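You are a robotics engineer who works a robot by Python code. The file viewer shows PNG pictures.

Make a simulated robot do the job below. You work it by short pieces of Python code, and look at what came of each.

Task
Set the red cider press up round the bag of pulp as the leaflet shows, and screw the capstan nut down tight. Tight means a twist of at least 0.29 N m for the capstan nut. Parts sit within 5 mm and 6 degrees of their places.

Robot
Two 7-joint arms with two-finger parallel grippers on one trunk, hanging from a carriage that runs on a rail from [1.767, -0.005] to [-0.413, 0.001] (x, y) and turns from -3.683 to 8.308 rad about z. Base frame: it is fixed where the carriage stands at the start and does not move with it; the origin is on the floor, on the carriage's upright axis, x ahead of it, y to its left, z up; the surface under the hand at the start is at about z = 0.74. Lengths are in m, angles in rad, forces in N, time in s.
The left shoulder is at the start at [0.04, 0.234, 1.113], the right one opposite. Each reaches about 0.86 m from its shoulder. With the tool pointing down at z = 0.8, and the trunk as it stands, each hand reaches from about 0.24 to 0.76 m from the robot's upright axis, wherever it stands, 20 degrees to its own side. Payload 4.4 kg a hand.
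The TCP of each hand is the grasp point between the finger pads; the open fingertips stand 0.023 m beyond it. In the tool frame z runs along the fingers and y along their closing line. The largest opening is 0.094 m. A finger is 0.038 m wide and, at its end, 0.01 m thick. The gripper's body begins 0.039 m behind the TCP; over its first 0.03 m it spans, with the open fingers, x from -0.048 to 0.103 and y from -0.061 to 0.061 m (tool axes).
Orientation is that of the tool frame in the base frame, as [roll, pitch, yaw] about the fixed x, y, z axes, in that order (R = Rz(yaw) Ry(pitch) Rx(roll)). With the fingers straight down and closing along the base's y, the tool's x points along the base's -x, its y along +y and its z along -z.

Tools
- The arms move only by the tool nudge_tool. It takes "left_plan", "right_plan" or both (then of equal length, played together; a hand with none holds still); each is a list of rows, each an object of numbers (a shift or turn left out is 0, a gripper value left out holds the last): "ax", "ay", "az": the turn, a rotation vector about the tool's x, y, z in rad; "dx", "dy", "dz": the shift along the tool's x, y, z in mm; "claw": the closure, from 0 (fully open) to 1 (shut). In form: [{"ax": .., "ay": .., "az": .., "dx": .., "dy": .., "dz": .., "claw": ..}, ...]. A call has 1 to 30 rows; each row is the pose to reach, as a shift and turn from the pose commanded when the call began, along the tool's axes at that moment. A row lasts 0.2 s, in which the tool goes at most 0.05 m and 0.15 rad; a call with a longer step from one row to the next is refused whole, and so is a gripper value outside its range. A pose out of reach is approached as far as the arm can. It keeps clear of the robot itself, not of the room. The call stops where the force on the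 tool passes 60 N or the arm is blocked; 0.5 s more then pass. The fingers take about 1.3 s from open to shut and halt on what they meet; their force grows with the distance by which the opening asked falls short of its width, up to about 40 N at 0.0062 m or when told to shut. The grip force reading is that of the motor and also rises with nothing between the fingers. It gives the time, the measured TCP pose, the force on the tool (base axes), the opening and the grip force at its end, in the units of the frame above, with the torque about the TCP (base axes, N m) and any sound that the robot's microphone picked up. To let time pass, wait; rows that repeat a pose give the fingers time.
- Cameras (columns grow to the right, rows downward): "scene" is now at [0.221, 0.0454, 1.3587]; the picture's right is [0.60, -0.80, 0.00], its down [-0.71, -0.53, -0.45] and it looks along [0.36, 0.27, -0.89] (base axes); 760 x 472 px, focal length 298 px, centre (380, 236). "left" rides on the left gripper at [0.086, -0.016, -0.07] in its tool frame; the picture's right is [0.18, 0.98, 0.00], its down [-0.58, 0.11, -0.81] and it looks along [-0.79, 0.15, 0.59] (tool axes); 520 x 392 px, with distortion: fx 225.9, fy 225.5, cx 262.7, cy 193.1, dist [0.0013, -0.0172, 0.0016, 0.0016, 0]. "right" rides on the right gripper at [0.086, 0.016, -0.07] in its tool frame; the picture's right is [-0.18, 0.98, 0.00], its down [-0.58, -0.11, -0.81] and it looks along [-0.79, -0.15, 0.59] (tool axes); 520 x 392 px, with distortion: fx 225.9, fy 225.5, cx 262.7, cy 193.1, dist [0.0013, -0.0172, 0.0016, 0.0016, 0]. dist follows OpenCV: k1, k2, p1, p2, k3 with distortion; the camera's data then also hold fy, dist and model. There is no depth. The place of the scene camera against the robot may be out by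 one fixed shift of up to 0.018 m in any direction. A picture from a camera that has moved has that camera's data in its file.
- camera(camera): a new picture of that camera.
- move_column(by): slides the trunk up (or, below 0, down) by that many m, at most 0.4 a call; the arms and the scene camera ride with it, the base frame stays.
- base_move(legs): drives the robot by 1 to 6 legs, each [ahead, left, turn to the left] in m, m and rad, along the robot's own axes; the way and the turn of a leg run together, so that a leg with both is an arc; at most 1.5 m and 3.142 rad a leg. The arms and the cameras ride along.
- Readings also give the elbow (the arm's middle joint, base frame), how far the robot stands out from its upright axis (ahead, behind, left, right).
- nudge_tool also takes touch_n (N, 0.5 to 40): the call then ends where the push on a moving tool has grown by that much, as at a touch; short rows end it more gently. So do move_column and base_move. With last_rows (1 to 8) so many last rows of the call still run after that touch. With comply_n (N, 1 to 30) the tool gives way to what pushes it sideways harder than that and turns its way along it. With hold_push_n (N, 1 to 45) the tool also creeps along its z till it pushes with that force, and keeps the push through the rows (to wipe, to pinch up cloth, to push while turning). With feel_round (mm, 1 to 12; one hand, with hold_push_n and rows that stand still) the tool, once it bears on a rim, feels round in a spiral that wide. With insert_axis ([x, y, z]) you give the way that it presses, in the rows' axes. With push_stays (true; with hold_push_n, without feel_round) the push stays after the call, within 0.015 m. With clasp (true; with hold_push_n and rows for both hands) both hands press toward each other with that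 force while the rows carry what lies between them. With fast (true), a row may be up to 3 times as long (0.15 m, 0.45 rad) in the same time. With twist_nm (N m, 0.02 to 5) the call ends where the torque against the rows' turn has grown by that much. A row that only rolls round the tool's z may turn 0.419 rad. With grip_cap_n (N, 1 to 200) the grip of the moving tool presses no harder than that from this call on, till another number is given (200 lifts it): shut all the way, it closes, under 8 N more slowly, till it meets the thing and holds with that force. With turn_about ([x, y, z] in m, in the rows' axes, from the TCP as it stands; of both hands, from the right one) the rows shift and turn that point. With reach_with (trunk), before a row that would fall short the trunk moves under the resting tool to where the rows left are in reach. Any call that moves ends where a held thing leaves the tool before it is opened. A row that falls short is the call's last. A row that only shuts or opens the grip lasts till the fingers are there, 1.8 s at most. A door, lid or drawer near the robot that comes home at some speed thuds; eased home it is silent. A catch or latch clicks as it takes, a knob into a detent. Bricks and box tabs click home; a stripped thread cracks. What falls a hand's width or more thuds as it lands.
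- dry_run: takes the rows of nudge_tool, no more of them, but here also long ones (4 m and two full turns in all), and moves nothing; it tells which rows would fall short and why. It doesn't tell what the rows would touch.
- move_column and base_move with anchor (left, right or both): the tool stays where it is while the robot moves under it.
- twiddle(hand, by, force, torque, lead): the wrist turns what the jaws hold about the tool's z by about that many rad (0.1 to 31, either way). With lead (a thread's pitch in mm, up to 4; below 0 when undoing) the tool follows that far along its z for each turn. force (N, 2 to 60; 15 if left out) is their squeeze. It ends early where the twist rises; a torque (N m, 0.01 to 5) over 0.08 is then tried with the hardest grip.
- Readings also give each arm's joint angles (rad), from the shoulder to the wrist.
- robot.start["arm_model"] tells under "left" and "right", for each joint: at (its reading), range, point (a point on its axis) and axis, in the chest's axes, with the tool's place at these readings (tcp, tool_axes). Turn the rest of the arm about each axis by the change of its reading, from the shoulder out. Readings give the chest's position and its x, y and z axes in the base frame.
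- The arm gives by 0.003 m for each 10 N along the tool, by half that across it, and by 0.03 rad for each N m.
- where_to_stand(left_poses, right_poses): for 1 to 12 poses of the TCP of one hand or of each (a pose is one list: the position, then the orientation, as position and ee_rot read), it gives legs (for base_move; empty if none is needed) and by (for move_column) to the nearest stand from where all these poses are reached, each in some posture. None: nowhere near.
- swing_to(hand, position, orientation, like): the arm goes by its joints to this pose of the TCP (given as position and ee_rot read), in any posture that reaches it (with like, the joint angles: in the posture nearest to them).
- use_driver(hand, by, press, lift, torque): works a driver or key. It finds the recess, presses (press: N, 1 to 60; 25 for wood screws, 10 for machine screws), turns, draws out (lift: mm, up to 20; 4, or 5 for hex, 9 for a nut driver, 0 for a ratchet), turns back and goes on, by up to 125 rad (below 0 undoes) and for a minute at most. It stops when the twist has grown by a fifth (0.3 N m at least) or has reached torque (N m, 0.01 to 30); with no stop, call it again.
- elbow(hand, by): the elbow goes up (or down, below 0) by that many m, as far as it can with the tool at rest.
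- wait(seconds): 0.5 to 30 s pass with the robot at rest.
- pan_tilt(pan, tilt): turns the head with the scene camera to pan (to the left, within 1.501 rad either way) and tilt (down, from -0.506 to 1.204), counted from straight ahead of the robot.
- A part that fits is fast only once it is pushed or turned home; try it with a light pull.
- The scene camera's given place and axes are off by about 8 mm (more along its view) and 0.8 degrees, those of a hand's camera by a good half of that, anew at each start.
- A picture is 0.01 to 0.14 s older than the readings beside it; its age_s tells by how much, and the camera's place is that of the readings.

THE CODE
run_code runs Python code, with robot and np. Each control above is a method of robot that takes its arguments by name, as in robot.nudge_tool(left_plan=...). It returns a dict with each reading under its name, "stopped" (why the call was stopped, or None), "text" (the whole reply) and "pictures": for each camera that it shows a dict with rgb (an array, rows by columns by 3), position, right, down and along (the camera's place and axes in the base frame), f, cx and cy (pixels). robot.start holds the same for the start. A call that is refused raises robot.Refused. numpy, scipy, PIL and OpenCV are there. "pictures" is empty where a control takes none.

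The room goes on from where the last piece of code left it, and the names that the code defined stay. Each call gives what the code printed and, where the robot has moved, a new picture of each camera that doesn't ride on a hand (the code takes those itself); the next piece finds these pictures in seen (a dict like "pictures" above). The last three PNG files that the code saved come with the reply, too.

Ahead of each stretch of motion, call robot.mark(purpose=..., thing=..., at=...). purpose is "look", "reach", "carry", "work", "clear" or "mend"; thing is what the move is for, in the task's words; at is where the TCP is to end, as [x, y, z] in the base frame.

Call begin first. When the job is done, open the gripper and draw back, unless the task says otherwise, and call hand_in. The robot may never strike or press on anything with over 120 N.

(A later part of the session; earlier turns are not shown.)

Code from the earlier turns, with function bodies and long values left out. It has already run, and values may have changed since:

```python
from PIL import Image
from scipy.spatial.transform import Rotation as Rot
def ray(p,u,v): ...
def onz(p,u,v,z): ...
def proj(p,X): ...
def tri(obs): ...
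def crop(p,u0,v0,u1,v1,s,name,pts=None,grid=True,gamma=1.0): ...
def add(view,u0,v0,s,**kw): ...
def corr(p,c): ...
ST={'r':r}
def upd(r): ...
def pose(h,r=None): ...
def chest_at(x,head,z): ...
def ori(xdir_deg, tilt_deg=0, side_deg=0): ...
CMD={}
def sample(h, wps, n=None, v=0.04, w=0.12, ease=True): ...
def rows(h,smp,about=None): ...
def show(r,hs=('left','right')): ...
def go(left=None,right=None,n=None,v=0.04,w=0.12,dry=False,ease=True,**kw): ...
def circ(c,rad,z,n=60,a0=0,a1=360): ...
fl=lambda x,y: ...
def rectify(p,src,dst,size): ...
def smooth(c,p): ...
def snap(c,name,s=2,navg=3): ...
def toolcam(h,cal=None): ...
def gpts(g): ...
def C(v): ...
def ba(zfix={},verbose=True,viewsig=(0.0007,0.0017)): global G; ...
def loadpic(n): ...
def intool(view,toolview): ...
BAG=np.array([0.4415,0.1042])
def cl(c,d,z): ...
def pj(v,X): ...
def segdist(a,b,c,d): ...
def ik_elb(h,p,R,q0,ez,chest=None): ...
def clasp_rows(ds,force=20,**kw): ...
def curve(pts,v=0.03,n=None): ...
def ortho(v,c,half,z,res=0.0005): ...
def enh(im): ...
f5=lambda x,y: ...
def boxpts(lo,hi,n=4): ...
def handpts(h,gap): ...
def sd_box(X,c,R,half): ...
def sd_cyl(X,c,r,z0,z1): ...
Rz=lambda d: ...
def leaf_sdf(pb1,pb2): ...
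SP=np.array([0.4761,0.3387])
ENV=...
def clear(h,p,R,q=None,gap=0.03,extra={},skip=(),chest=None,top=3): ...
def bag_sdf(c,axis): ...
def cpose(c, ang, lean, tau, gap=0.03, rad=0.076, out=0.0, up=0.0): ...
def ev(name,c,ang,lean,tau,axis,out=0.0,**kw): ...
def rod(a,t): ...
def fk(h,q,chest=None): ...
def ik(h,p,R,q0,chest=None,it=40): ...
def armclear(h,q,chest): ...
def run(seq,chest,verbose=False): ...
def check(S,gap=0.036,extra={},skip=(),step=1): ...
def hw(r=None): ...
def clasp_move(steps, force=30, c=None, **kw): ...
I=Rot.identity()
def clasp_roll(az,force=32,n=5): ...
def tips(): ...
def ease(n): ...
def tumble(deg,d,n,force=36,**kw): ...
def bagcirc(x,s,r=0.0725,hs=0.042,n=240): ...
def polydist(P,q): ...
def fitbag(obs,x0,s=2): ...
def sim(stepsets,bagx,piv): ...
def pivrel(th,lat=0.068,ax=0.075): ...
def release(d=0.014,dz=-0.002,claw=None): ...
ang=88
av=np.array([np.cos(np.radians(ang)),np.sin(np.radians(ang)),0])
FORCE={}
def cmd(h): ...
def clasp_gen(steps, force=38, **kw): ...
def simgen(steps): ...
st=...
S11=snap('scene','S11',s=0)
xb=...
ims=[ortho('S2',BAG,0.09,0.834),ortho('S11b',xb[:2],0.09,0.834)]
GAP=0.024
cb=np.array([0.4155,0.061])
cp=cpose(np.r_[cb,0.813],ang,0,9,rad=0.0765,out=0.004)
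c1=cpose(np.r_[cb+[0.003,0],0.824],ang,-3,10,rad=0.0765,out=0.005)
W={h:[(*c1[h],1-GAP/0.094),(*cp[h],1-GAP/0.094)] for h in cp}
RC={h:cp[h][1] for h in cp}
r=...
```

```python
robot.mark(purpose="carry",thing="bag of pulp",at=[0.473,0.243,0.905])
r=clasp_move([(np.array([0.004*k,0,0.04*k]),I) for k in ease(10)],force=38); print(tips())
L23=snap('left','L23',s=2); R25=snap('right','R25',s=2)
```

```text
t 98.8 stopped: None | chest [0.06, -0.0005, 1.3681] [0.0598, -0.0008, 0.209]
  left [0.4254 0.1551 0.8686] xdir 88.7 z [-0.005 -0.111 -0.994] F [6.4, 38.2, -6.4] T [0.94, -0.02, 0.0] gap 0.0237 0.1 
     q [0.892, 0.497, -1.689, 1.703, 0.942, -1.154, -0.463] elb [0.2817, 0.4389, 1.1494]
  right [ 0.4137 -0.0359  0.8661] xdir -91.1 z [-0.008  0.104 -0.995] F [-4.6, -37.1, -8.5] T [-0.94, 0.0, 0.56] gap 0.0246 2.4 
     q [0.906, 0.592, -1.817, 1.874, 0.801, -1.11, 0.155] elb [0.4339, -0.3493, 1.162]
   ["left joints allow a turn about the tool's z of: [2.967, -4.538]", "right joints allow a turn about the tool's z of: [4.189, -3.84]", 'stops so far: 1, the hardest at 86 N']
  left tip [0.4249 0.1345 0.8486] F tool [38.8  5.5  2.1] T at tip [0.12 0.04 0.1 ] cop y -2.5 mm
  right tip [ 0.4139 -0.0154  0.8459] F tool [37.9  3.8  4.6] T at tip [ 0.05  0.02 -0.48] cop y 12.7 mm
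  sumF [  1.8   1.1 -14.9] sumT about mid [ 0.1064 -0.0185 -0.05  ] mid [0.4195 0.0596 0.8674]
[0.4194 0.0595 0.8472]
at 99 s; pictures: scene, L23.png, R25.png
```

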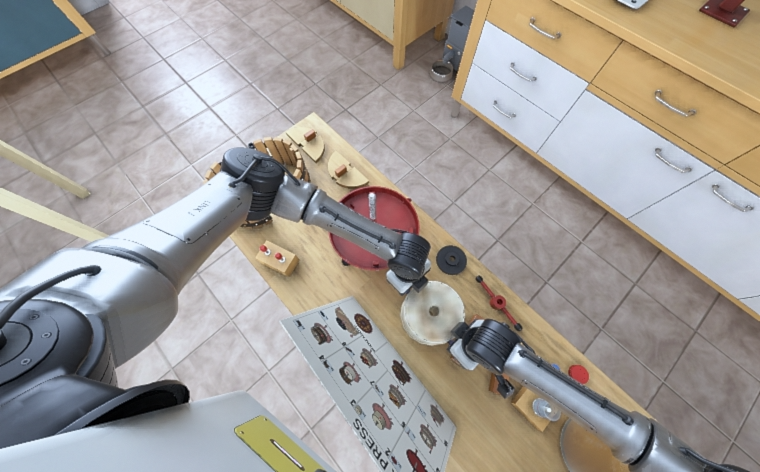

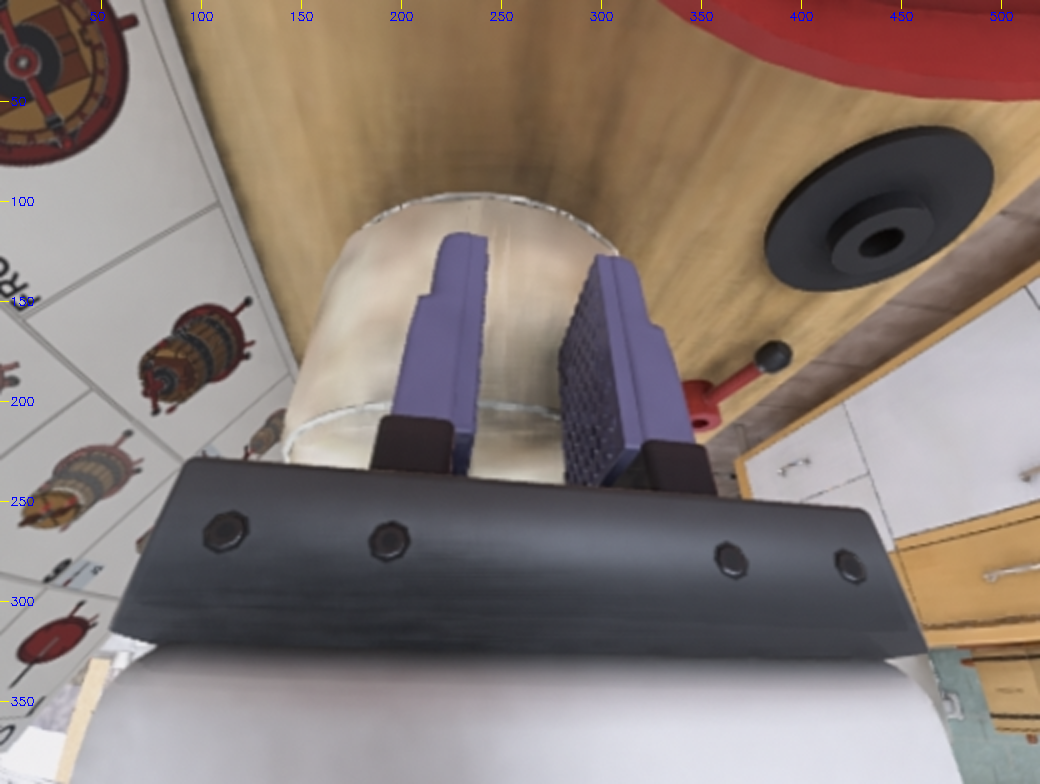

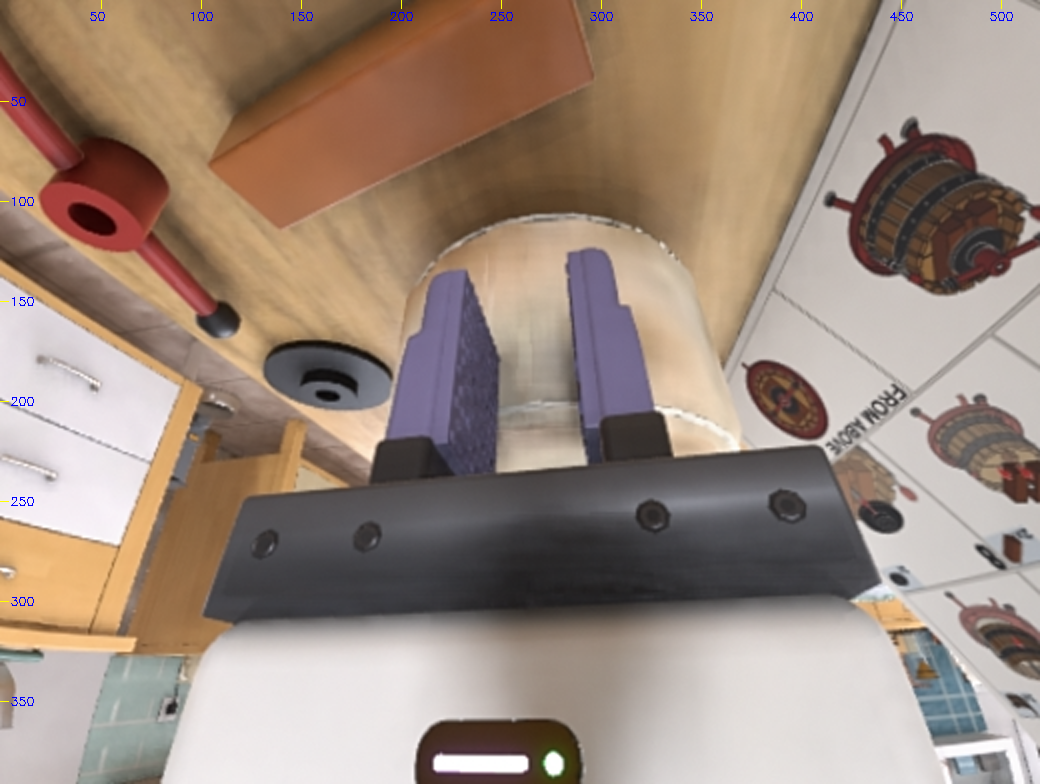

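```python
ds=curve([(0.012,0.005,0.1),(0.026,0.035,0.215)],v=0.012)
st=[(d,I,0) for d in ds]; simgen(st)
r=clasp_move([(d,I) for d in ds],force=38); print(len(ds),tips())
L24=snap('left','L24',s=2); R26=snap('right','R26',s=2)
```

```text
left min [(0.047, 'fing', 'tray', 0), (0.057, 'cam', 'spindle', 8), (0.071, 'camarm', 'spindle', 6), (0.074, 'hold', 'tray', 0), (0.095, 'fore', 'spindle', 3)] limit margin 0.47 err 0.0 q [ 1.2   0.67 -1.5   2.04  1.31 -1.42 -0.45] elb [0.2943 0.5015 1.2573]
right min [(0.071, 'elbow', 'demi', 0), (0.072, 'fing', 'b1', 0), (0.091, 'upper', 'demi', 0), (0.103, 'cam', 'airlock', 0), (0.147, 'fore', 'demi', 6)] limit margin 0.31 err 0.1 q [ 1.23  0.63 -1.61  2.21  1.17 -1.39  0.27] elb [ 0.4833 -0.3496  1.2601]
t 103.7 stopped: None | chest [0.0598, -0.0005, 1.3681] [0.0598, -0.0008, 0.209]
  left [0.4513 0.1919 1.0834] xdir 88.8 z [-0.007 -0.117 -0.993] F [6.5, 37.3, -7.0] T [0.87, -0.01, 0.13] gap 0.0238 0.0 
     q [1.187, 0.66, -1.48, 2.046, 1.286, -1.47, -0.428] elb [0.2958, 0.4983, 1.2561]
  right [0.4406 0.0003 1.0818] xdir -90.9 z [-0.007  0.111 -0.994] F [-5.7, -36.9, -7.6] T [-0.95, -0.01, 0.58] gap 0.0246 2.9 
     q [1.22, 0.602, -1.585, 2.185, 1.194, -1.454, 0.237] elb [0.4855, -0.3407, 1.255]
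   ["left joints allow a turn about the tool's z of: [2.618, -3.665]", "right joints allow a turn about the tool's z of: [2.967, -3.491]", 'stops so far: 1, the hardest at 86 N']
  left tip [0.4508 0.1711 1.0635] F tool [38.   5.7  2.6] T at tip [ 0.12 -0.02 -0.03] cop y 0.8 mm
  right tip [0.4407 0.0209 1.0618] F tool [37.6  5.1  3.5] T at tip [ 0.07  0.06 -0.48] cop y 12.7 mm
  sumF [  0.8   0.4 -14.6] sumT about mid [-0.0819 -0.0135 -0.0618] mid [0.4459 0.0961 1.0826]
22 [0.4457 0.096  1.0626]
at 104 s; pictures: scene, L24.png, R26.png
```

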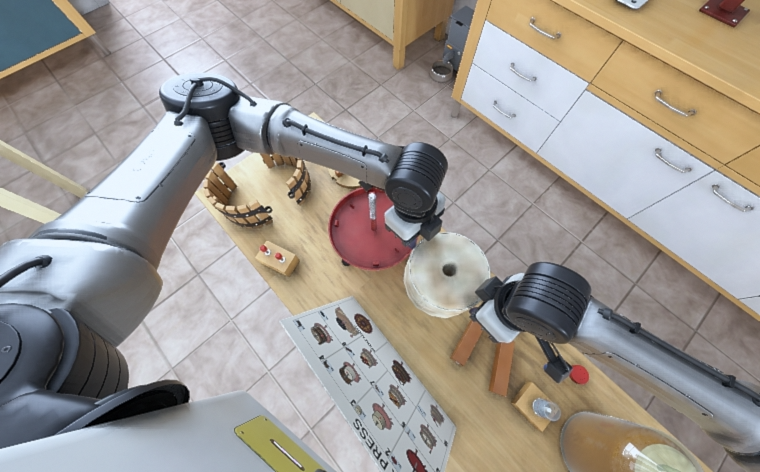

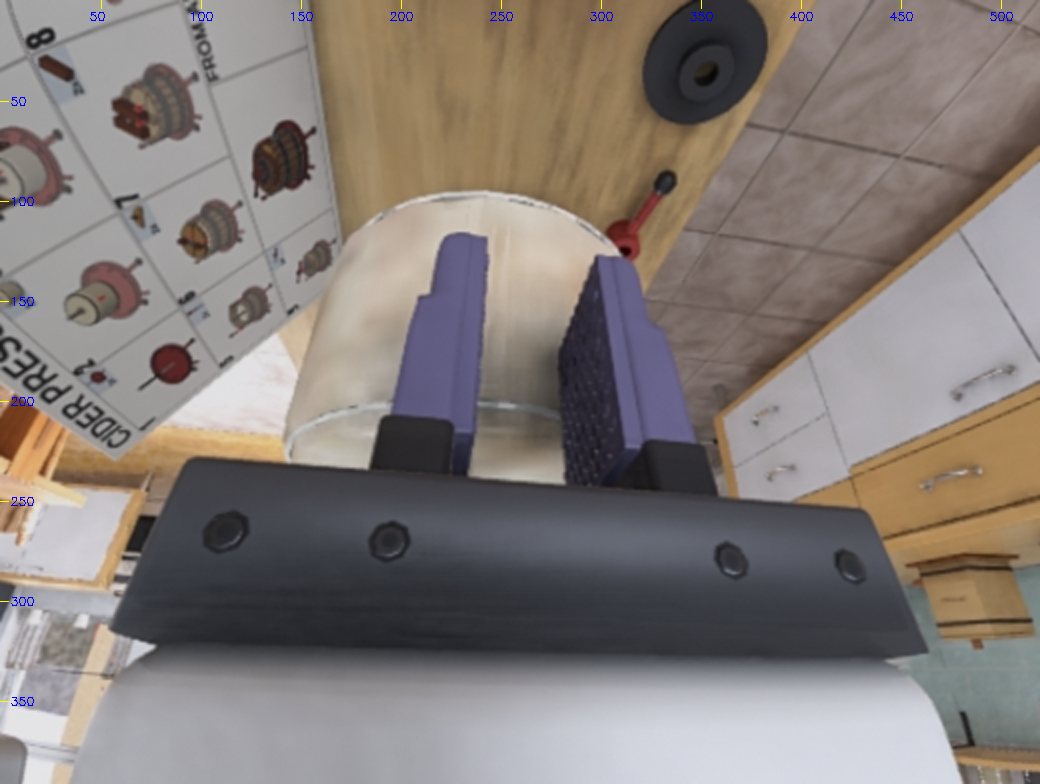

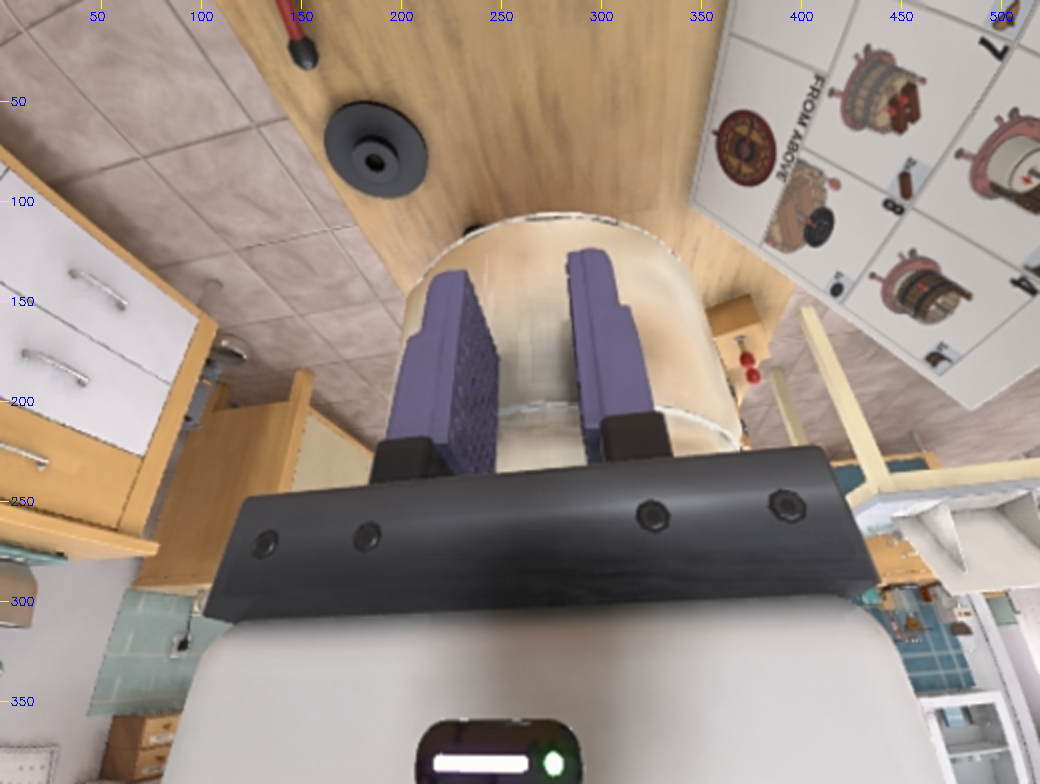

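```python
LB=[(378,214),(410,199),(450,192),(490,192),(530,198),(570,212),(605,237)]; LT=[(288,445),(305,428),(345,411),(385,405),(490,404),(525,407),(555,412)]
RB=[(425,273),(455,243),(495,224),(540,216),(590,215),(630,224),(665,245)]; RT=[(505,411),(540,405),(572,403),(660,408),(700,420),(735,440)]
xb=fitbag([('L24',-1,LB),('L24',1,LT),('R26',-1,RB),('R26',1,RT)],np.r_[0.446,0.096,1.037,0,0.0])
axb=Rot.from_rotvec([xb[3],xb[4],0]).apply([0,0,1]); bot=xb[:3]-0.049*axb; print('bottom centre',bot)
D=np.r_[SP,1.003+0.012]-bot
ds=curve([(0.008,0.045,D[2]-0.003),(0.018,0.13,D[2]+0.003),D],v=0.012)
simgen([(d,I,0) for d in ds])
r=clasp_move([(d,I) for d in ds],force=38); print(len(ds),tips())
L25=snap('left','L25',s=2); R27=snap('right','R27',s=2)
```

```text
bag centre [0.4445 0.0974 1.0365] axis [ 0.0246 -0.0164  0.9996] tilt 1.7 rms 1.44 tips-centre [ 0.0012 -0.0013  0.0261]
bottom centre [0.4433 0.0982 0.9875]
left min [(0.086, 'fing', 'spindle', 11), (0.128, 'cam', 'spindle', 0), (0.136, 'hold', 'spindle', 10), (0.145, 'rail', 'spindle', 9), (0.156, 'camarm', 'spindle', 0)] limit margin 0.47 err 0.1 q [ 1.23  1.06 -1.38  1.76  1.53 -1.43 -1.13] elb [0.1842 0.5823 1.3021]
right min [(0.111, 'fing', 'spindle', 23), (0.154, 'elbow', 'demi', 0), (0.157, 'hold', 'spindle', 23), (0.165, 'rail', 'spindle', 23), (0.174, 'upper', 'demi', 0)] limit margin 0.31 err 0.1 q [ 1.29 -0.02 -1.52  1.51  1.26 -1.45  0.19] elb [ 0.4913 -0.111   1.2669]
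t 109.0 stopped: None | chest [0.0599, -0.0008, 1.3681] [0.0598, -0.0008, 0.209]
  left [0.4826 0.4311 1.1098] xdir 89.3 z [-0.005 -0.136 -0.991] F [4.6, 23.3, -6.4] T [0.61, -0.01, 0.39] gap 0.0246 2.3 
     q [1.197, 1.054, -1.344, 1.772, 1.494, -1.447, -1.098] elb [0.1835, 0.5826, 1.2997]
  right [0.4757 0.2401 1.111 ] xdir -91.2 z [-0.006  0.126 -0.992] F [-5.2, -23.6, -7.1] T [-0.63, -0.01, 0.39] gap 0.0246 2.5 
     q [1.288, -0.03, -1.51, 1.487, 1.269, -1.485, 0.157] elb [0.4901, -0.1095, 1.2647]
   ["left joints allow a turn about the tool's z of: [1.745, -4.014]", "right joints allow a turn about the tool's z of: [3.316, -3.142]", 'stops so far: 1, the hardest at 86 N']
  left tip [0.4822 0.41   1.0903] F tool [24.   4.3  3.2] T at tip [ 0.04  0.02 -0.31] cop y 12.9 mm
  right tip [0.476  0.261  1.0913] F tool [24.4  4.7  4.1] T at tip [ 0.08  0.02 -0.3 ] cop y 12.3 mm
  sumF [ -0.6  -0.3 -13.5] sumT about mid [ 0.075  -0.0283  0.0059] mid [0.4791 0.3356 1.1104]
24 [0.4791 0.3355 1.0908]
at 109 s; pictures: scene, L25.png, R27.png
```

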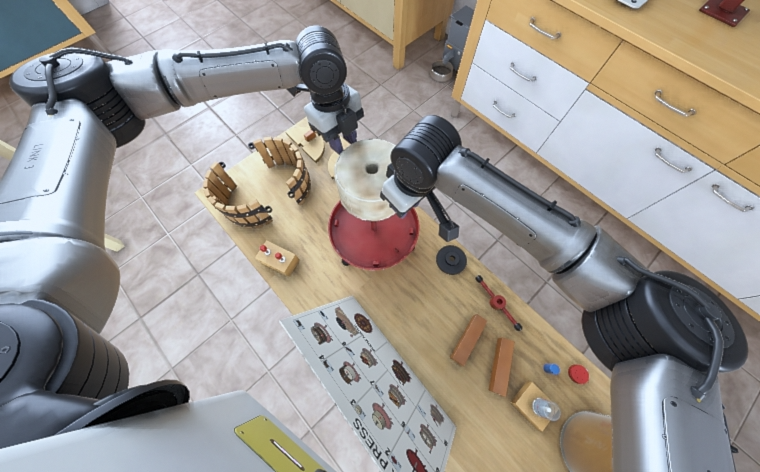

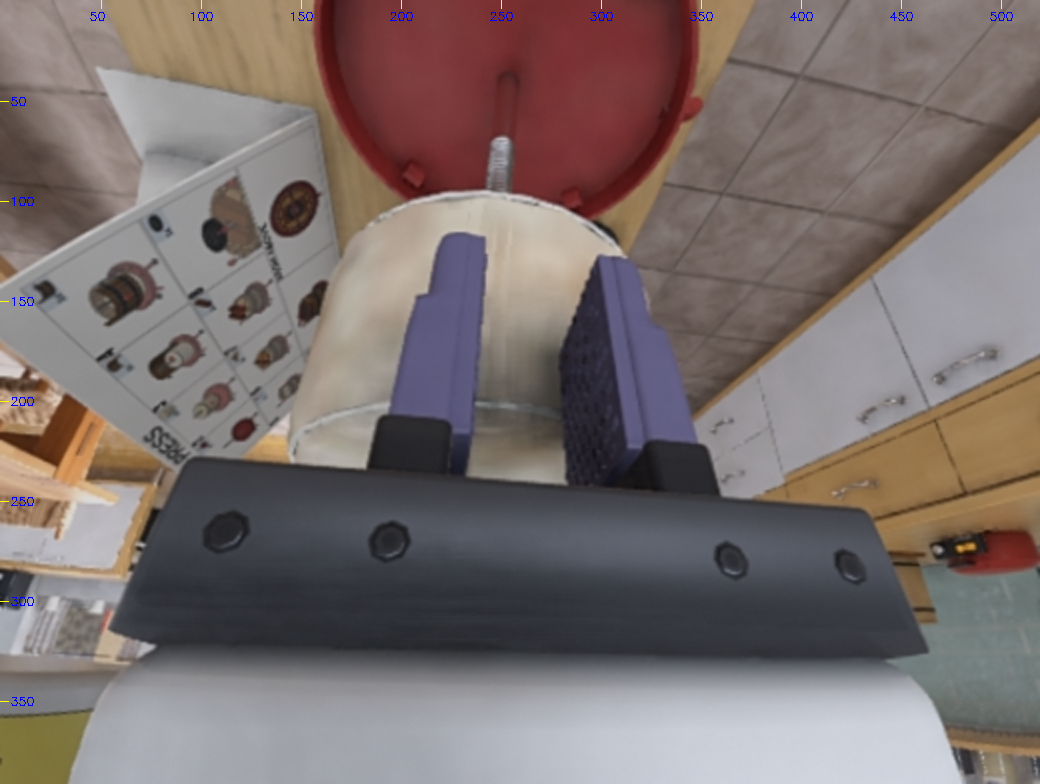

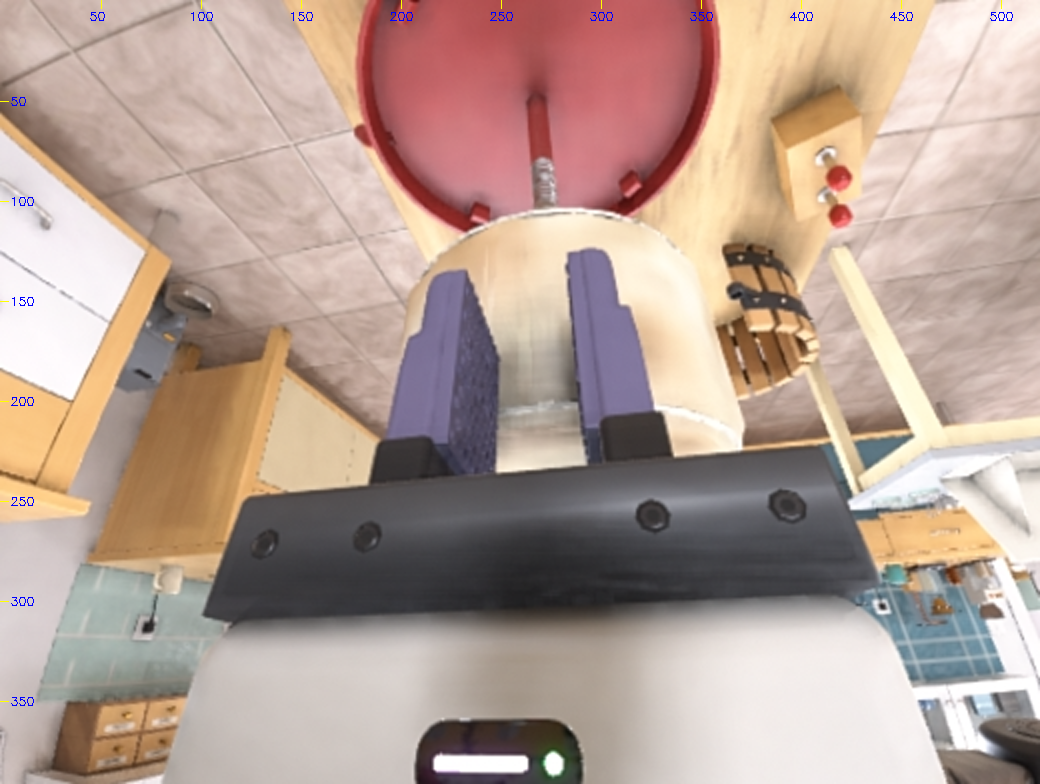

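```python
xb=fitbag([('L25',-1,[(378,213),(410,199),(450,191),(490,191),(530,198),(570,211),(605,234)]),('L25',1,[(292,447),(308,428),(345,411),(385,405),(490,404),(525,407),(555,412)]),
 ('R27',-1,[(425,272),(455,243),(495,223),(540,212),(590,212),(630,222),(665,242)]),('R27',1,[(505,410),(540,404),(572,402),(660,407),(700,416),(738,434)])],np.r_[0.477,0.337,1.065,0,0.0])
axb=Rot.from_rotvec([xb[3],xb[4],0]).apply([0,0,1]); bot=xb[:3]-0.049*axb; print('bottom centre',bot)
print('thread start seen at',tri([(C('L25'),501/2-.5,144/2-.5),(C('R27'),542/2-.5,163/2-.5)]))
e=np.r_[SP-(bot[:2]+xb[:2])/2,0]; print(e)
ds=[e*0.3,e*0.7,e]+[e+[0,0,-z] for z in (0.002,0.006,0.011,0.016,0.021,0.026,0.031,0.036,0.04)]
r=clasp_move([(d,I) for d in ds],force=37); print(tips())
L26=snap('left','L26',s=2)
```

```text
bag centre [0.4779 0.3379 1.0643] axis [ 0.0156 -0.0044  0.9999] tilt 0.9 rms 1.12 tips-centre [ 0.0012 -0.0023  0.0265]
bottom centre [0.4772 0.3381 1.0153]
thread start seen at (array([0.4755, 0.3384, 0.8839]), [array([0.9, 0.2]), array([ 0.9, -0.2])])
[-0.0014  0.0007  0.    ]
t 111.9 stopped: None | chest [0.0598, -0.0008, 1.3681] [0.0598, -0.0008, 0.209]
  left [0.4826 0.4332 1.0711] xdir 89.6 z [-0.002 -0.124 -0.992] F [7.6, 37.0, -6.0] T [0.9, -0.08, 0.41] gap 0.0251 3.3 
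     q [1.134, 1.038, -1.365, 1.744, 1.435, -1.382, -1.103] elb [0.1841, 0.5819, 1.2838]
  right [0.4735 0.2426 1.07  ] xdir -90.8 z [-0.004  0.113 -0.994] F [-6.6, -37.6, -7.8] T [-0.95, 0.06, 0.58] gap 0.025 2.5 
     q [1.232, -0.047, -1.552, 1.431, 1.222, -1.443, 0.126] elb [0.4829, -0.1028, 1.2426]
   ["left joints allow a turn about the tool's z of: [1.745, -4.014]", "right joints allow a turn about the tool's z of: [3.316, -3.142]", 'stops so far: 1, the hardest at 86 N']
  left tip [0.4824 0.4123 1.0513] F tool [37.5  7.4  1.4] T at tip [ 0.04  0.04 -0.26] cop y 7.1 mm
  right tip [0.4737 0.2633 1.05  ] F tool [38.3  6.   3.5] T at tip [ 0.02  0.04 -0.46] cop y 11.9 mm
  sumF [  1.   -0.6 -13.8] sumT about mid [ 0.0805 -0.0204 -0.0238] mid [0.478  0.3379 1.0705]
[0.478  0.3378 1.0507]
at 112 s; pictures: scene, L26.png
```

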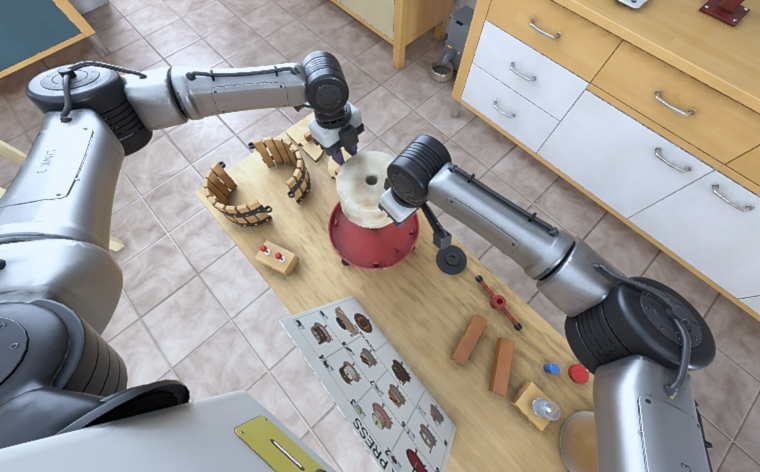

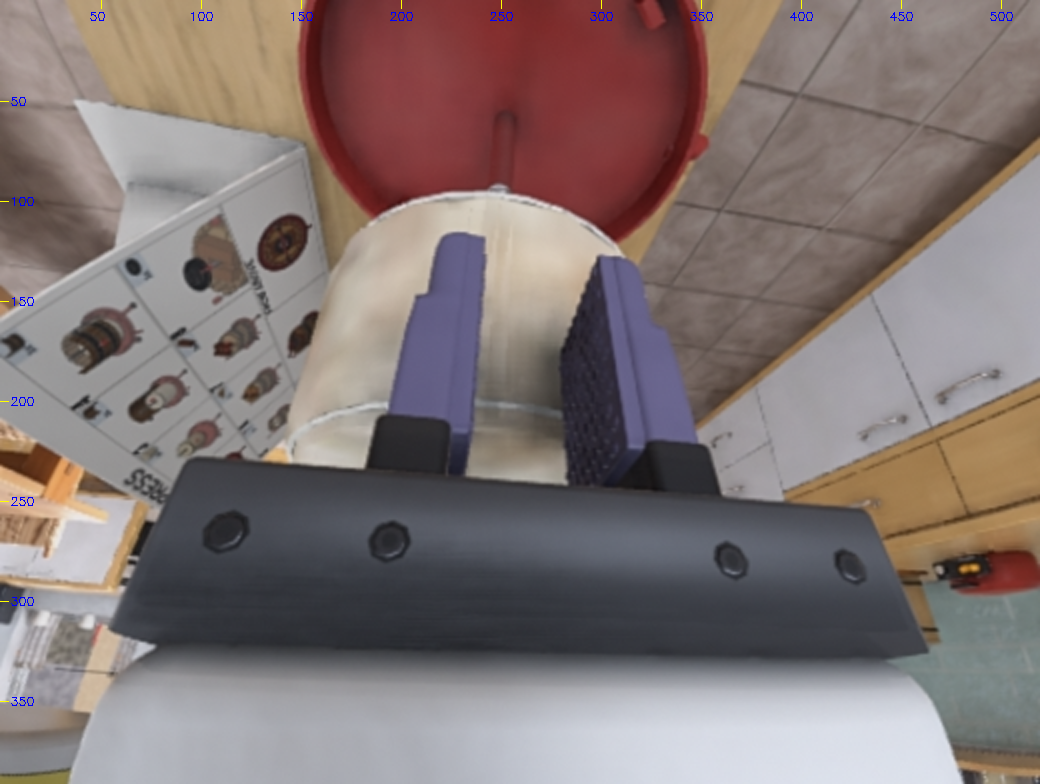

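```python
zs=list(np.cumsum([0.004,0.008]+[0.012]*11+[0.008,0.006,0.004,0.003,0.002]))
print(zs[-1])
r=clasp_move([(np.array([-0.0006*z/0.167,0,-z]),I) for z in zs],force=36); print(tips())
L27=snap('left','L27',s=2); R28=snap('right','R28',s=2)
```

```text
0.167
t 116.0 stopped: None | chest [0.0602, -0.0005, 1.3683] [0.0598, -0.0008, 0.209]
  left [0.481  0.4339 0.9045] xdir 89.6 z [-0.    -0.117 -0.993] F [6.2, 36.8, -6.2] T [0.88, -0.06, 0.45] gap 0.025 3.6 
     q [0.897, 0.88, -1.417, 1.445, 1.299, -1.112, -1.22] elb [0.2005, 0.5431, 1.2089]
  right [0.4735 0.243  0.9041] xdir -91.0 z [-0.004  0.113 -0.994] F [-6.5, -35.9, -0.1] T [-0.76, 0.09, 0.52] gap 0.0246 2.9 
     q [0.988, -0.122, -1.663, 1.094, 1.059, -1.194, -0.038] elb [0.4343, -0.0811, 1.1654]
   ["left joints allow a turn about the tool's z of: [1.745, -4.363]", "right joints allow a turn about the tool's z of: [3.316, -2.967]", 'stops so far: 1, the hardest at 86 N']
  left tip [0.4809 0.4131 0.8846] F tool [37.3  5.9  1.9] T at tip [ 0.03  0.02 -0.33] cop y 8.9 mm
  right tip [0.4738 0.2637 0.8841] F tool [35.8  5.9 -3.9] T at tip [-0.    0.04 -0.4 ] cop y 11.1 mm
  sumF [-0.3  0.9 -6.3] sumT about mid [-0.4768  0.0554  0.0304] mid [0.4772 0.3385 0.9043]
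[0.4773 0.3384 0.8843]
at 116 s; pictures: scene, L27.png, R28.png
```

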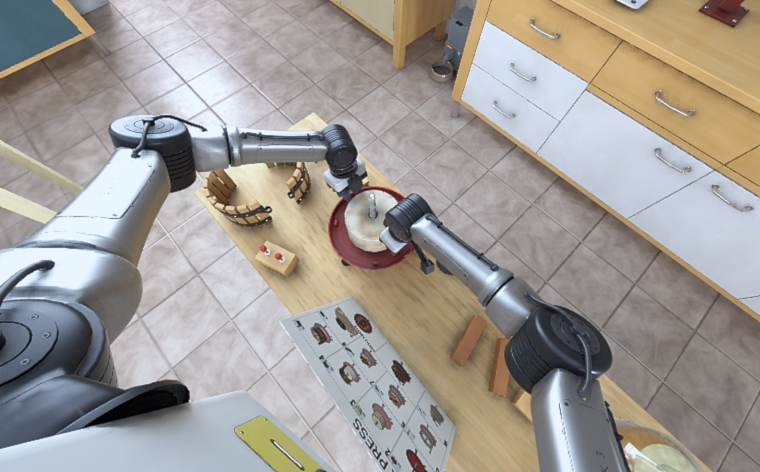

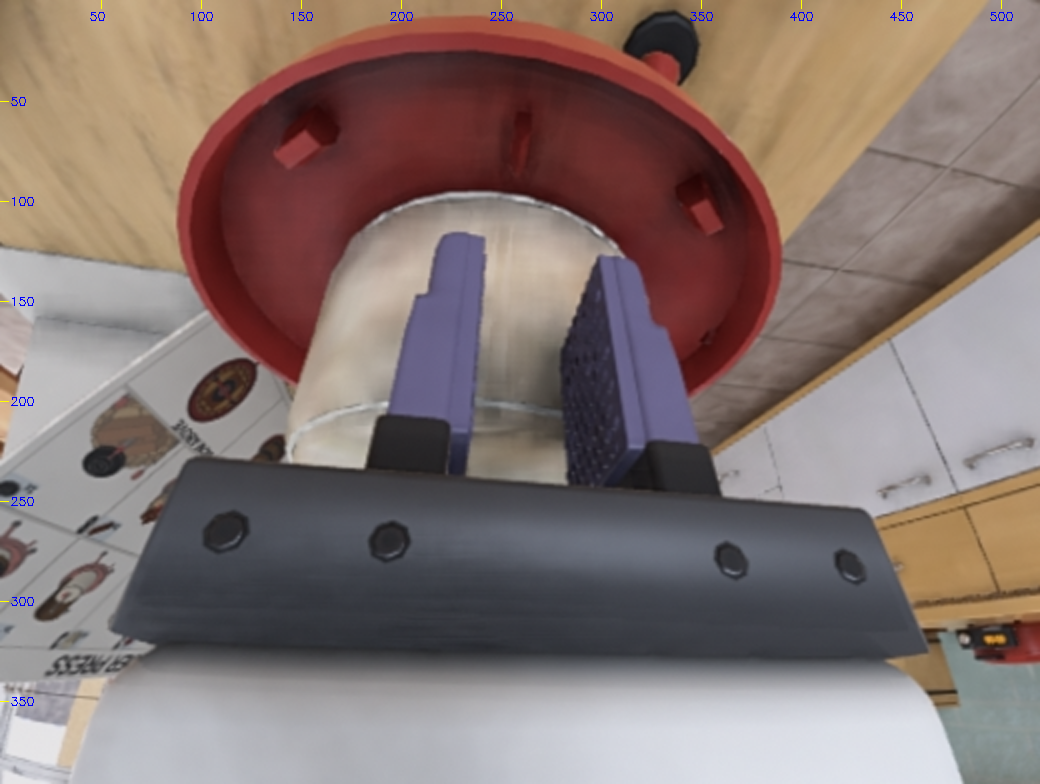

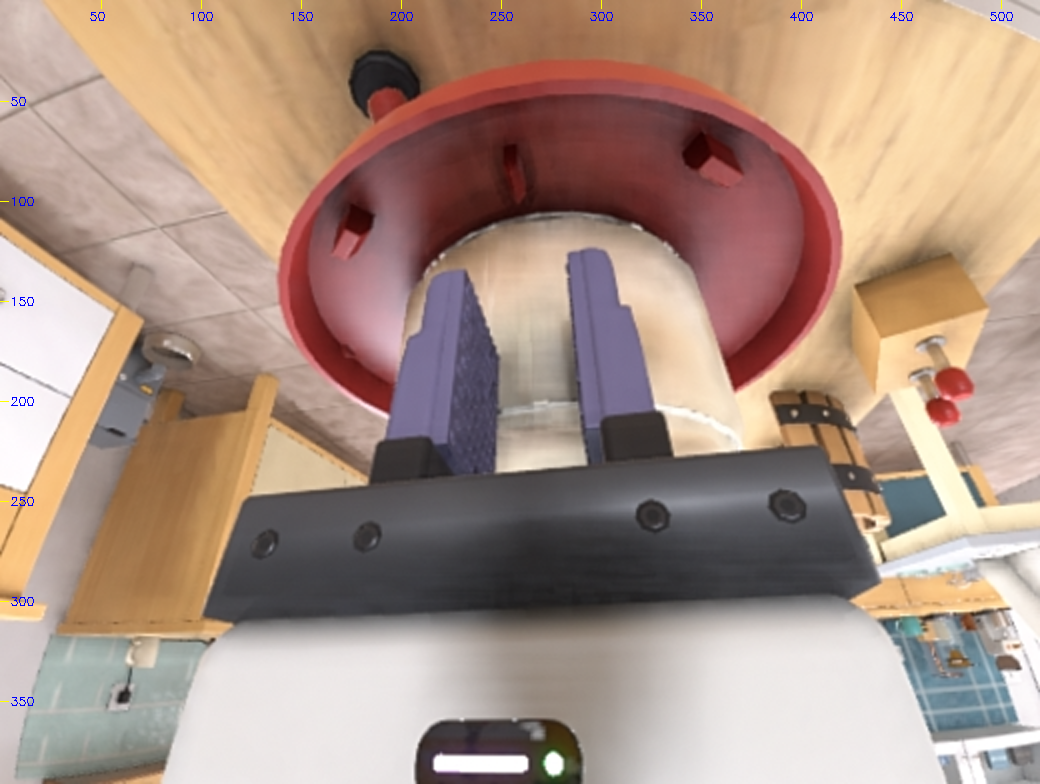

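```python
S12=snap('scene','S12',s=0,navg=4)
crop(S12,260,270,480,472,6,'a.png'); crop(R26,320,60,520,230,6,'b.png',gamma=1.3); crop(L25,0,20,200,250,5,'c.png')
```

```text
at 116 s; pictures: a.png, b.png, c.png
```

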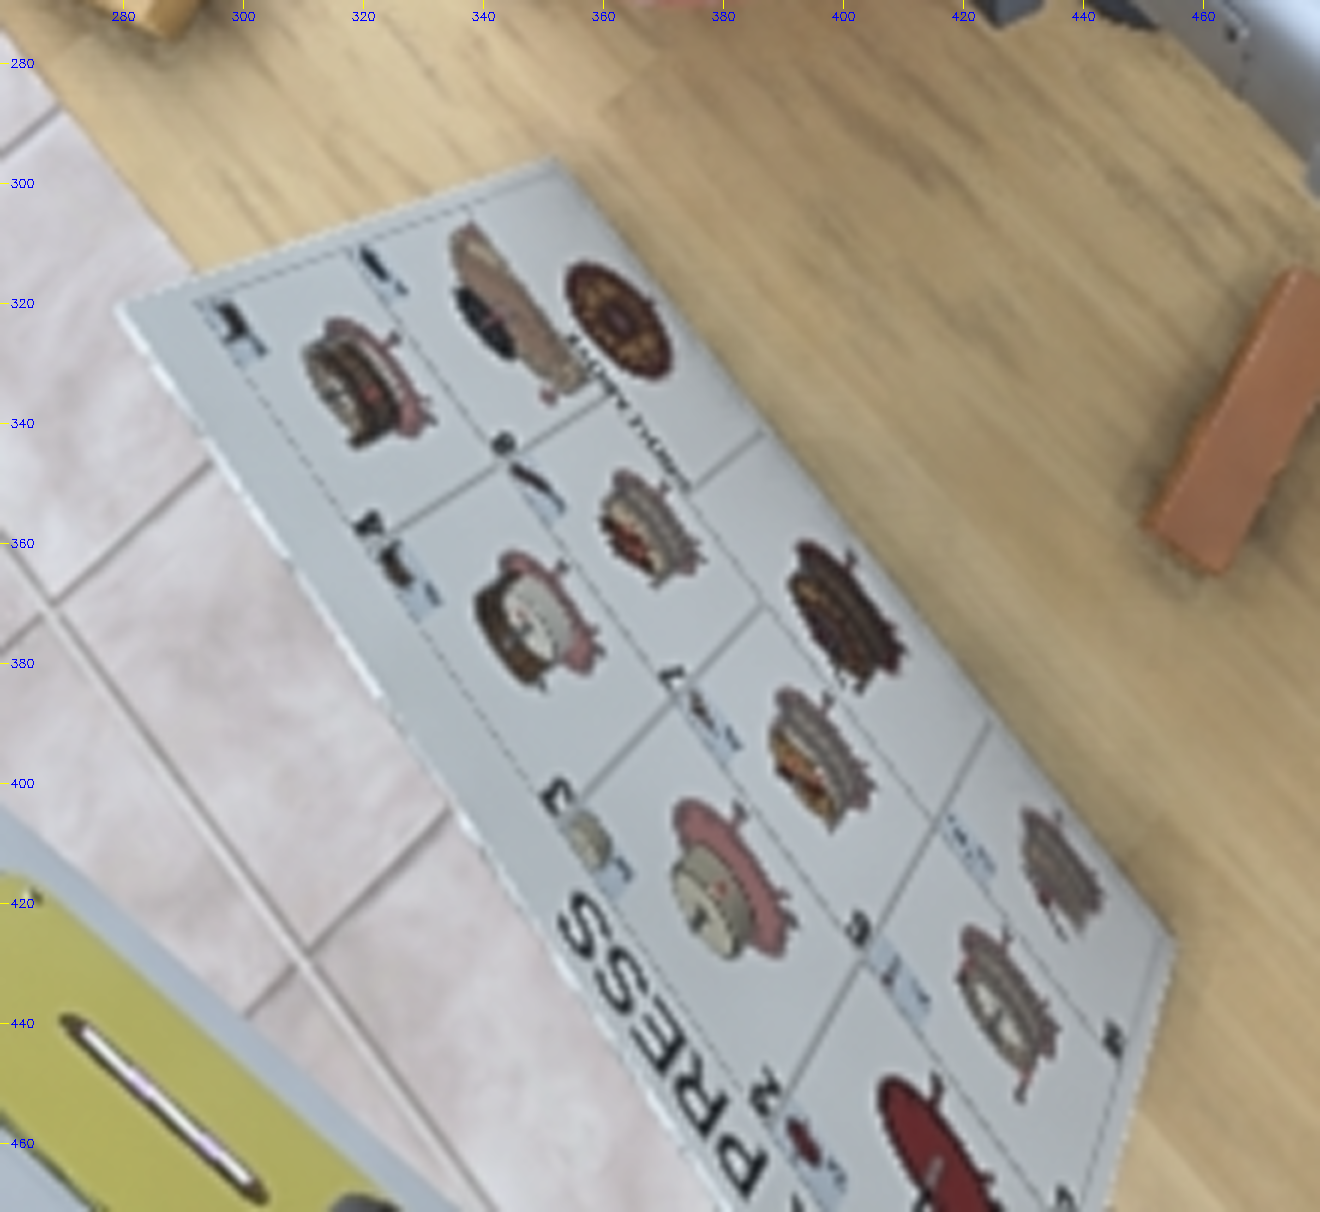

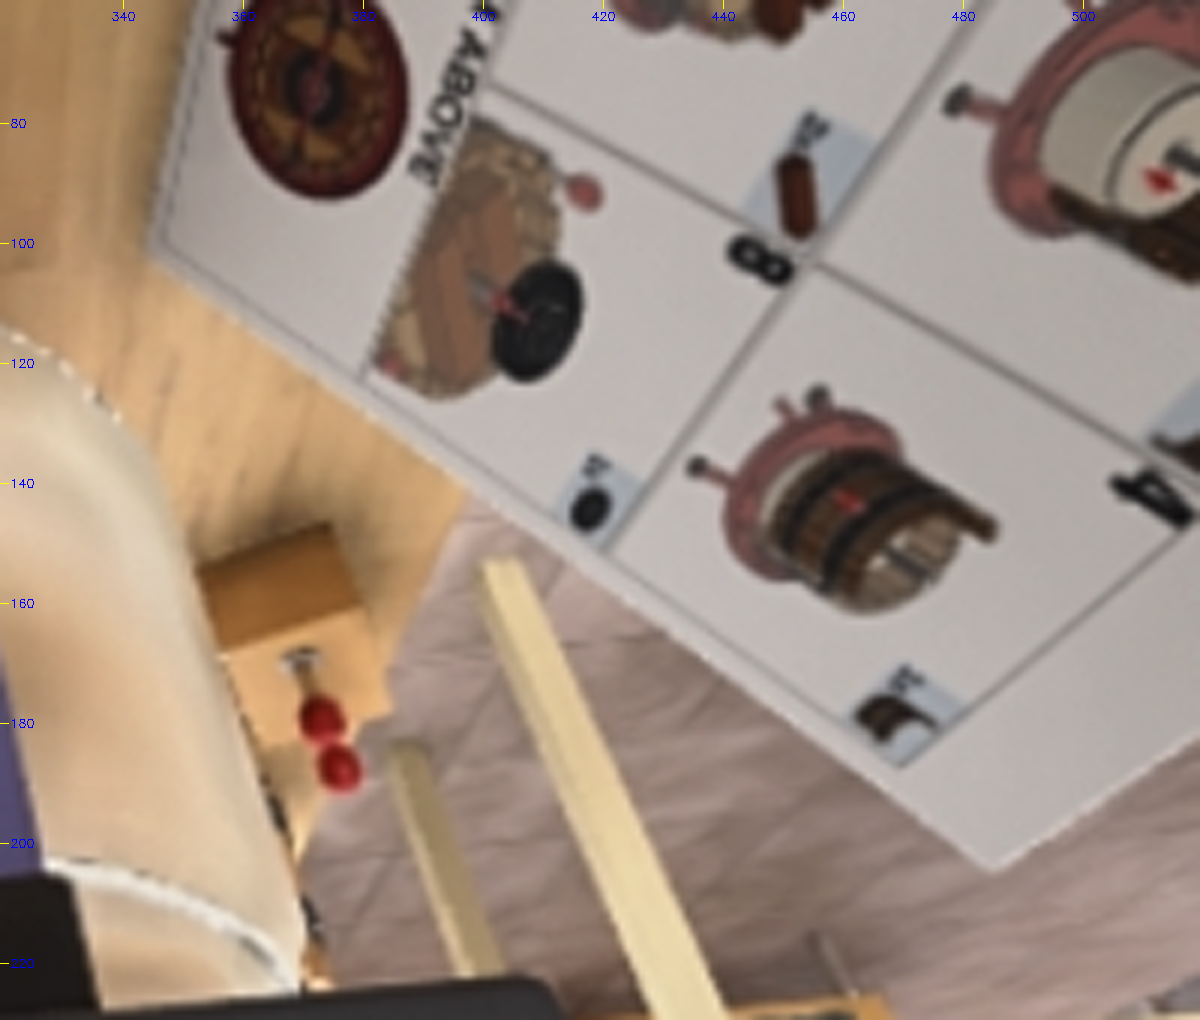

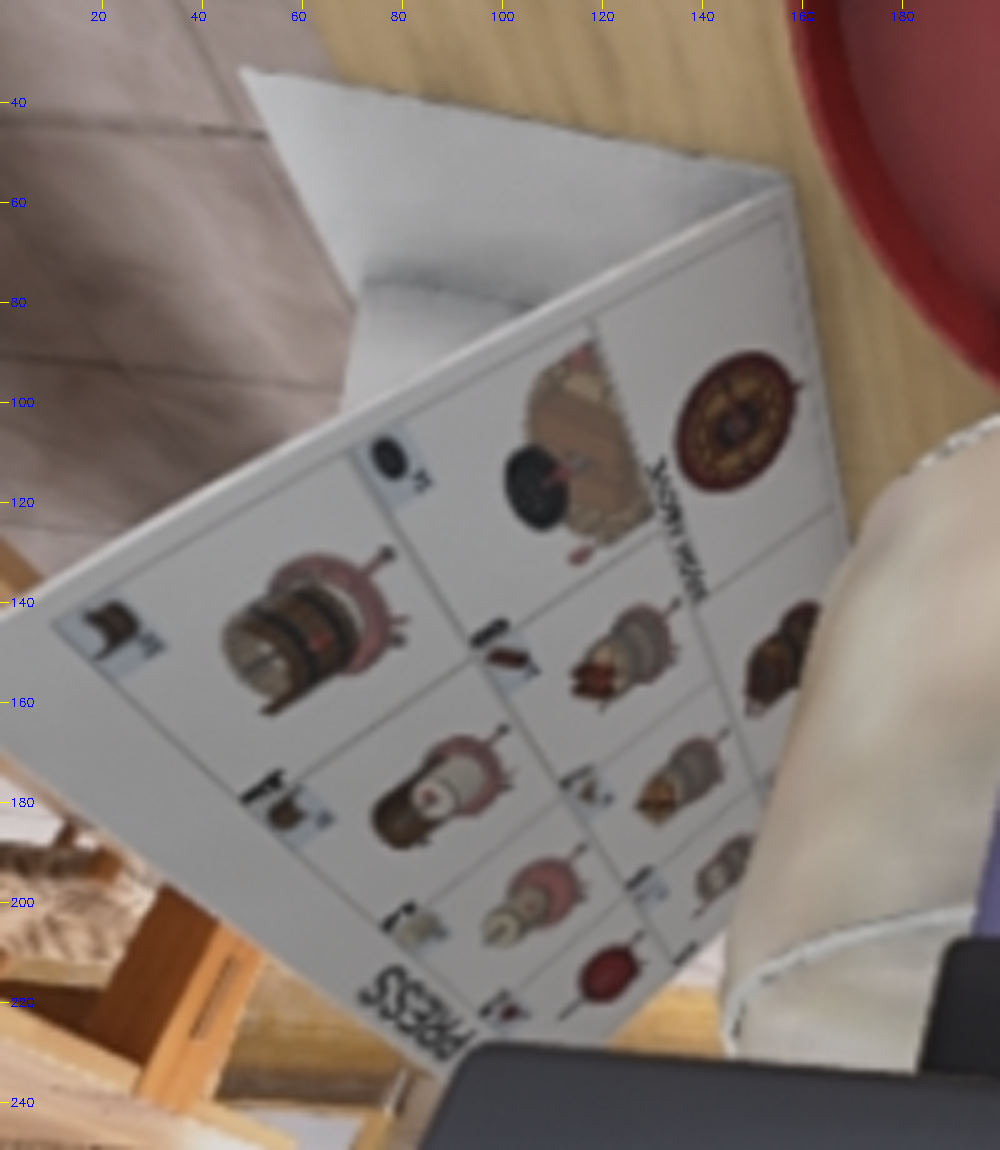

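```python
def T(*obs):
    X,e=tri([(C(v),u0+x/s-.5,v0+y/s-.5) for (v,u0,v0,s),x,y in obs]); print(X,np.round(e,1).tolist()); return X
a_=('S12',260,270,6); b_=('R26',320,60,6); c_=('L25',0,20,5)
g1=T((a_,196,300),(b_,900,767),(c_,52,623)); g2=T((a_,348,250),(b_,608,551),(c_,352,452)); g3=T((a_,470,205),(b_,362,377),(c_,592,319)); g4=T((a_,505,460),(b_,813,262),(c_,475,655)); gt=T((a_,115,305),(b_,995,873))
g5=T((a_,763,603),(c_,690,700)) if False else None
bl=onz(C('S12'),260+553/6-.5,270+158/6-.5,0.745); br=onz(C('S12'),260+1176/6-.5,270+938/6-.5,0.745); print('now',bl,br)
print('was',onz(C('S4'),200+556/4-.5,280+36/4-.5,0.745),onz(C('S4'),200+1079/4-.5,280+626/4-.5,0.745))
up=(g1-g3)/np.linalg.norm(g1-g3); print('up',up,'along',(g2-g4)/np.linalg.norm(g2-g4),(bl-br)/np.linalg.norm(bl-br))
```

```text
[0.1724 0.2474 0.9778] [[-0.0, 0.4], [-0.9, 0.0], [-0.6, 0.2]]
[0.2156 0.243  0.9026] [[-0.1, 0.2], [-0.9, -0.1], [-0.6, 0.3]]
[0.2599 0.24   0.8268] [[-0.5, 0.4], [-0.8, 0.2], [0.3, 0.4]]
[0.2092 0.1448 0.903 ] [[-0.6, 0.3], [-1.3, -0.2], [0.2, 0.5]]
[0.1564 0.2573 1.0051] [[-0.0, 0.1], [-0.2, 0.1]]
now [0.3048 0.2465 0.745 ] [ 0.2801 -0.1715  0.745 ]
was [0.3471 0.2562 0.745 ] [ 0.345  -0.1635  0.745 ]
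up [-0.5009  0.0425  0.8644] along [ 0.0655  0.9978 -0.0038] [0.0591 0.9983 0.    ]
at 116 s; pictures: none, as the robot has not moved
```

```python
e_=np.array([0.061,0.998,0]); e_/=np.linalg.norm(e_); up_=up-e_*(up@e_); up_/=np.linalg.norm(up_); n_=np.cross(e_,up_)
tau=np.radians(65); zt=-(np.sin(tau)*e_+np.cos(tau)*up_); RG=Rot.from_matrix(np.c_[np.cross(n_,zt),n_,zt])
pg=g2+(0.009-0.013)*e_-0.0025*n_; ppre=pg-0.055*zt; print(pg,ppre)
ENV['leaf']=leaf_sdf((0.302,0.247),(0.277,-0.171)); ENV['bag']=None; del ENV['bag']
ENV['pulp']=lambda X:sd_cyl(X,SP,0.077,0.81,0.908)
for h in RC: FORCE[h]=(pose(h)[0]-0.00042*np.array(ST['r'][h+'_ft_force'])*[1,1,0.7],RC[h])
pl0,pr0=FORCE['left'][0],FORCE['right'][0]
mid1=RC['left']*Rot.from_rotvec(0.45*(RC['left'].inv()*RG).as_rotvec())
wl=[(pl0+[0,0.012,-0.002],RC['left'],None),(pl0+[0,0.035,0.0],RC['left'],None),((0.44,0.475,0.93),RC['left']*Rot.from_rotvec(0.1*(RC['left'].inv()*RG).as_rotvec()),0.62),((0.32,0.40,0.955),mid1,0.62),(ppre,RG,0.62)]
wr=[(pr0+[0,-0.012,-0.001],RC['right'],None),(pr0+[0,-0.035,0.0],RC['right'],None),((0.462,0.14,0.975),ori(-92,9),0.0)]
# common timing: the first five rows only part the hands
def parted(h,W):
    first=[(FORCE[h][0]+(W[1][0]-FORCE[h][0])*k+[0,0,-0.002*(k<0.7)],RC[h],None) for k in (0.08,0.25,0.45,0.7,1.0)]
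    keep=FORCE[h]; FORCE[h]=(first[-1][0],RC[h]); rest=sample(h,W[2:],16,0.03,0.1); FORCE[h]=keep
    return first+rest
S={'left':parted('left',wl),'right':parted('right',wr)}
check({h:S[h][4:] for h in S},gap=0.036)
print(robot.dry_run(left_plan=rows('left',S['left']),right_plan=rows('right',S['right']))['text'])
print(clear('left',pg,RG,ik('left',pg,RG,np.array([0.5,1.0,-1.4,2.0,0,-0.5,-0.5]))[0],gap=0.036,top=6))
```

```text
[0.2132 0.2392 0.9013] [0.2046 0.2896 0.9214]
left min [(0.011, 'cam', 'pins', 16), (0.017, 'fing', 'leaf', 16), (0.017, 'fing', 'pulp', 0), (0.026, 'camarm', 'pins', 16), (0.038, 'hold', 'pulp', 0)] limit margin 0.10 err 0.1 q [ 0.1   1.24 -1.19  1.92  2.62 -0.64 -2.9 ] elb [0.0067 0.5794 1.2199]
right min [(0.018, 'fing', 'pulp', 0), (0.037, 'hold', 'pulp', 0), (0.044, 'rail', 'pulp', 0), (0.048, 'fing', 'tray', 0), (0.074, 'box', 'spindle', 5)] limit margin 0.36 err 0.1 q [ 1.07  0.23 -1.64  1.68  1.04 -1.3   0.17] elb [ 0.4762 -0.2078  1.1874]
every row is in reach
[(0.012, 'rail', 'leaf'), (0.014, 'fing', 'leaf'), (0.015, 'hold', 'leaf'), (0.017, 'box', 'leaf'), (0.022, 'body', 'leaf'), (0.041, 'camarm', 'pins')]
at 116 s; pictures: scene
```

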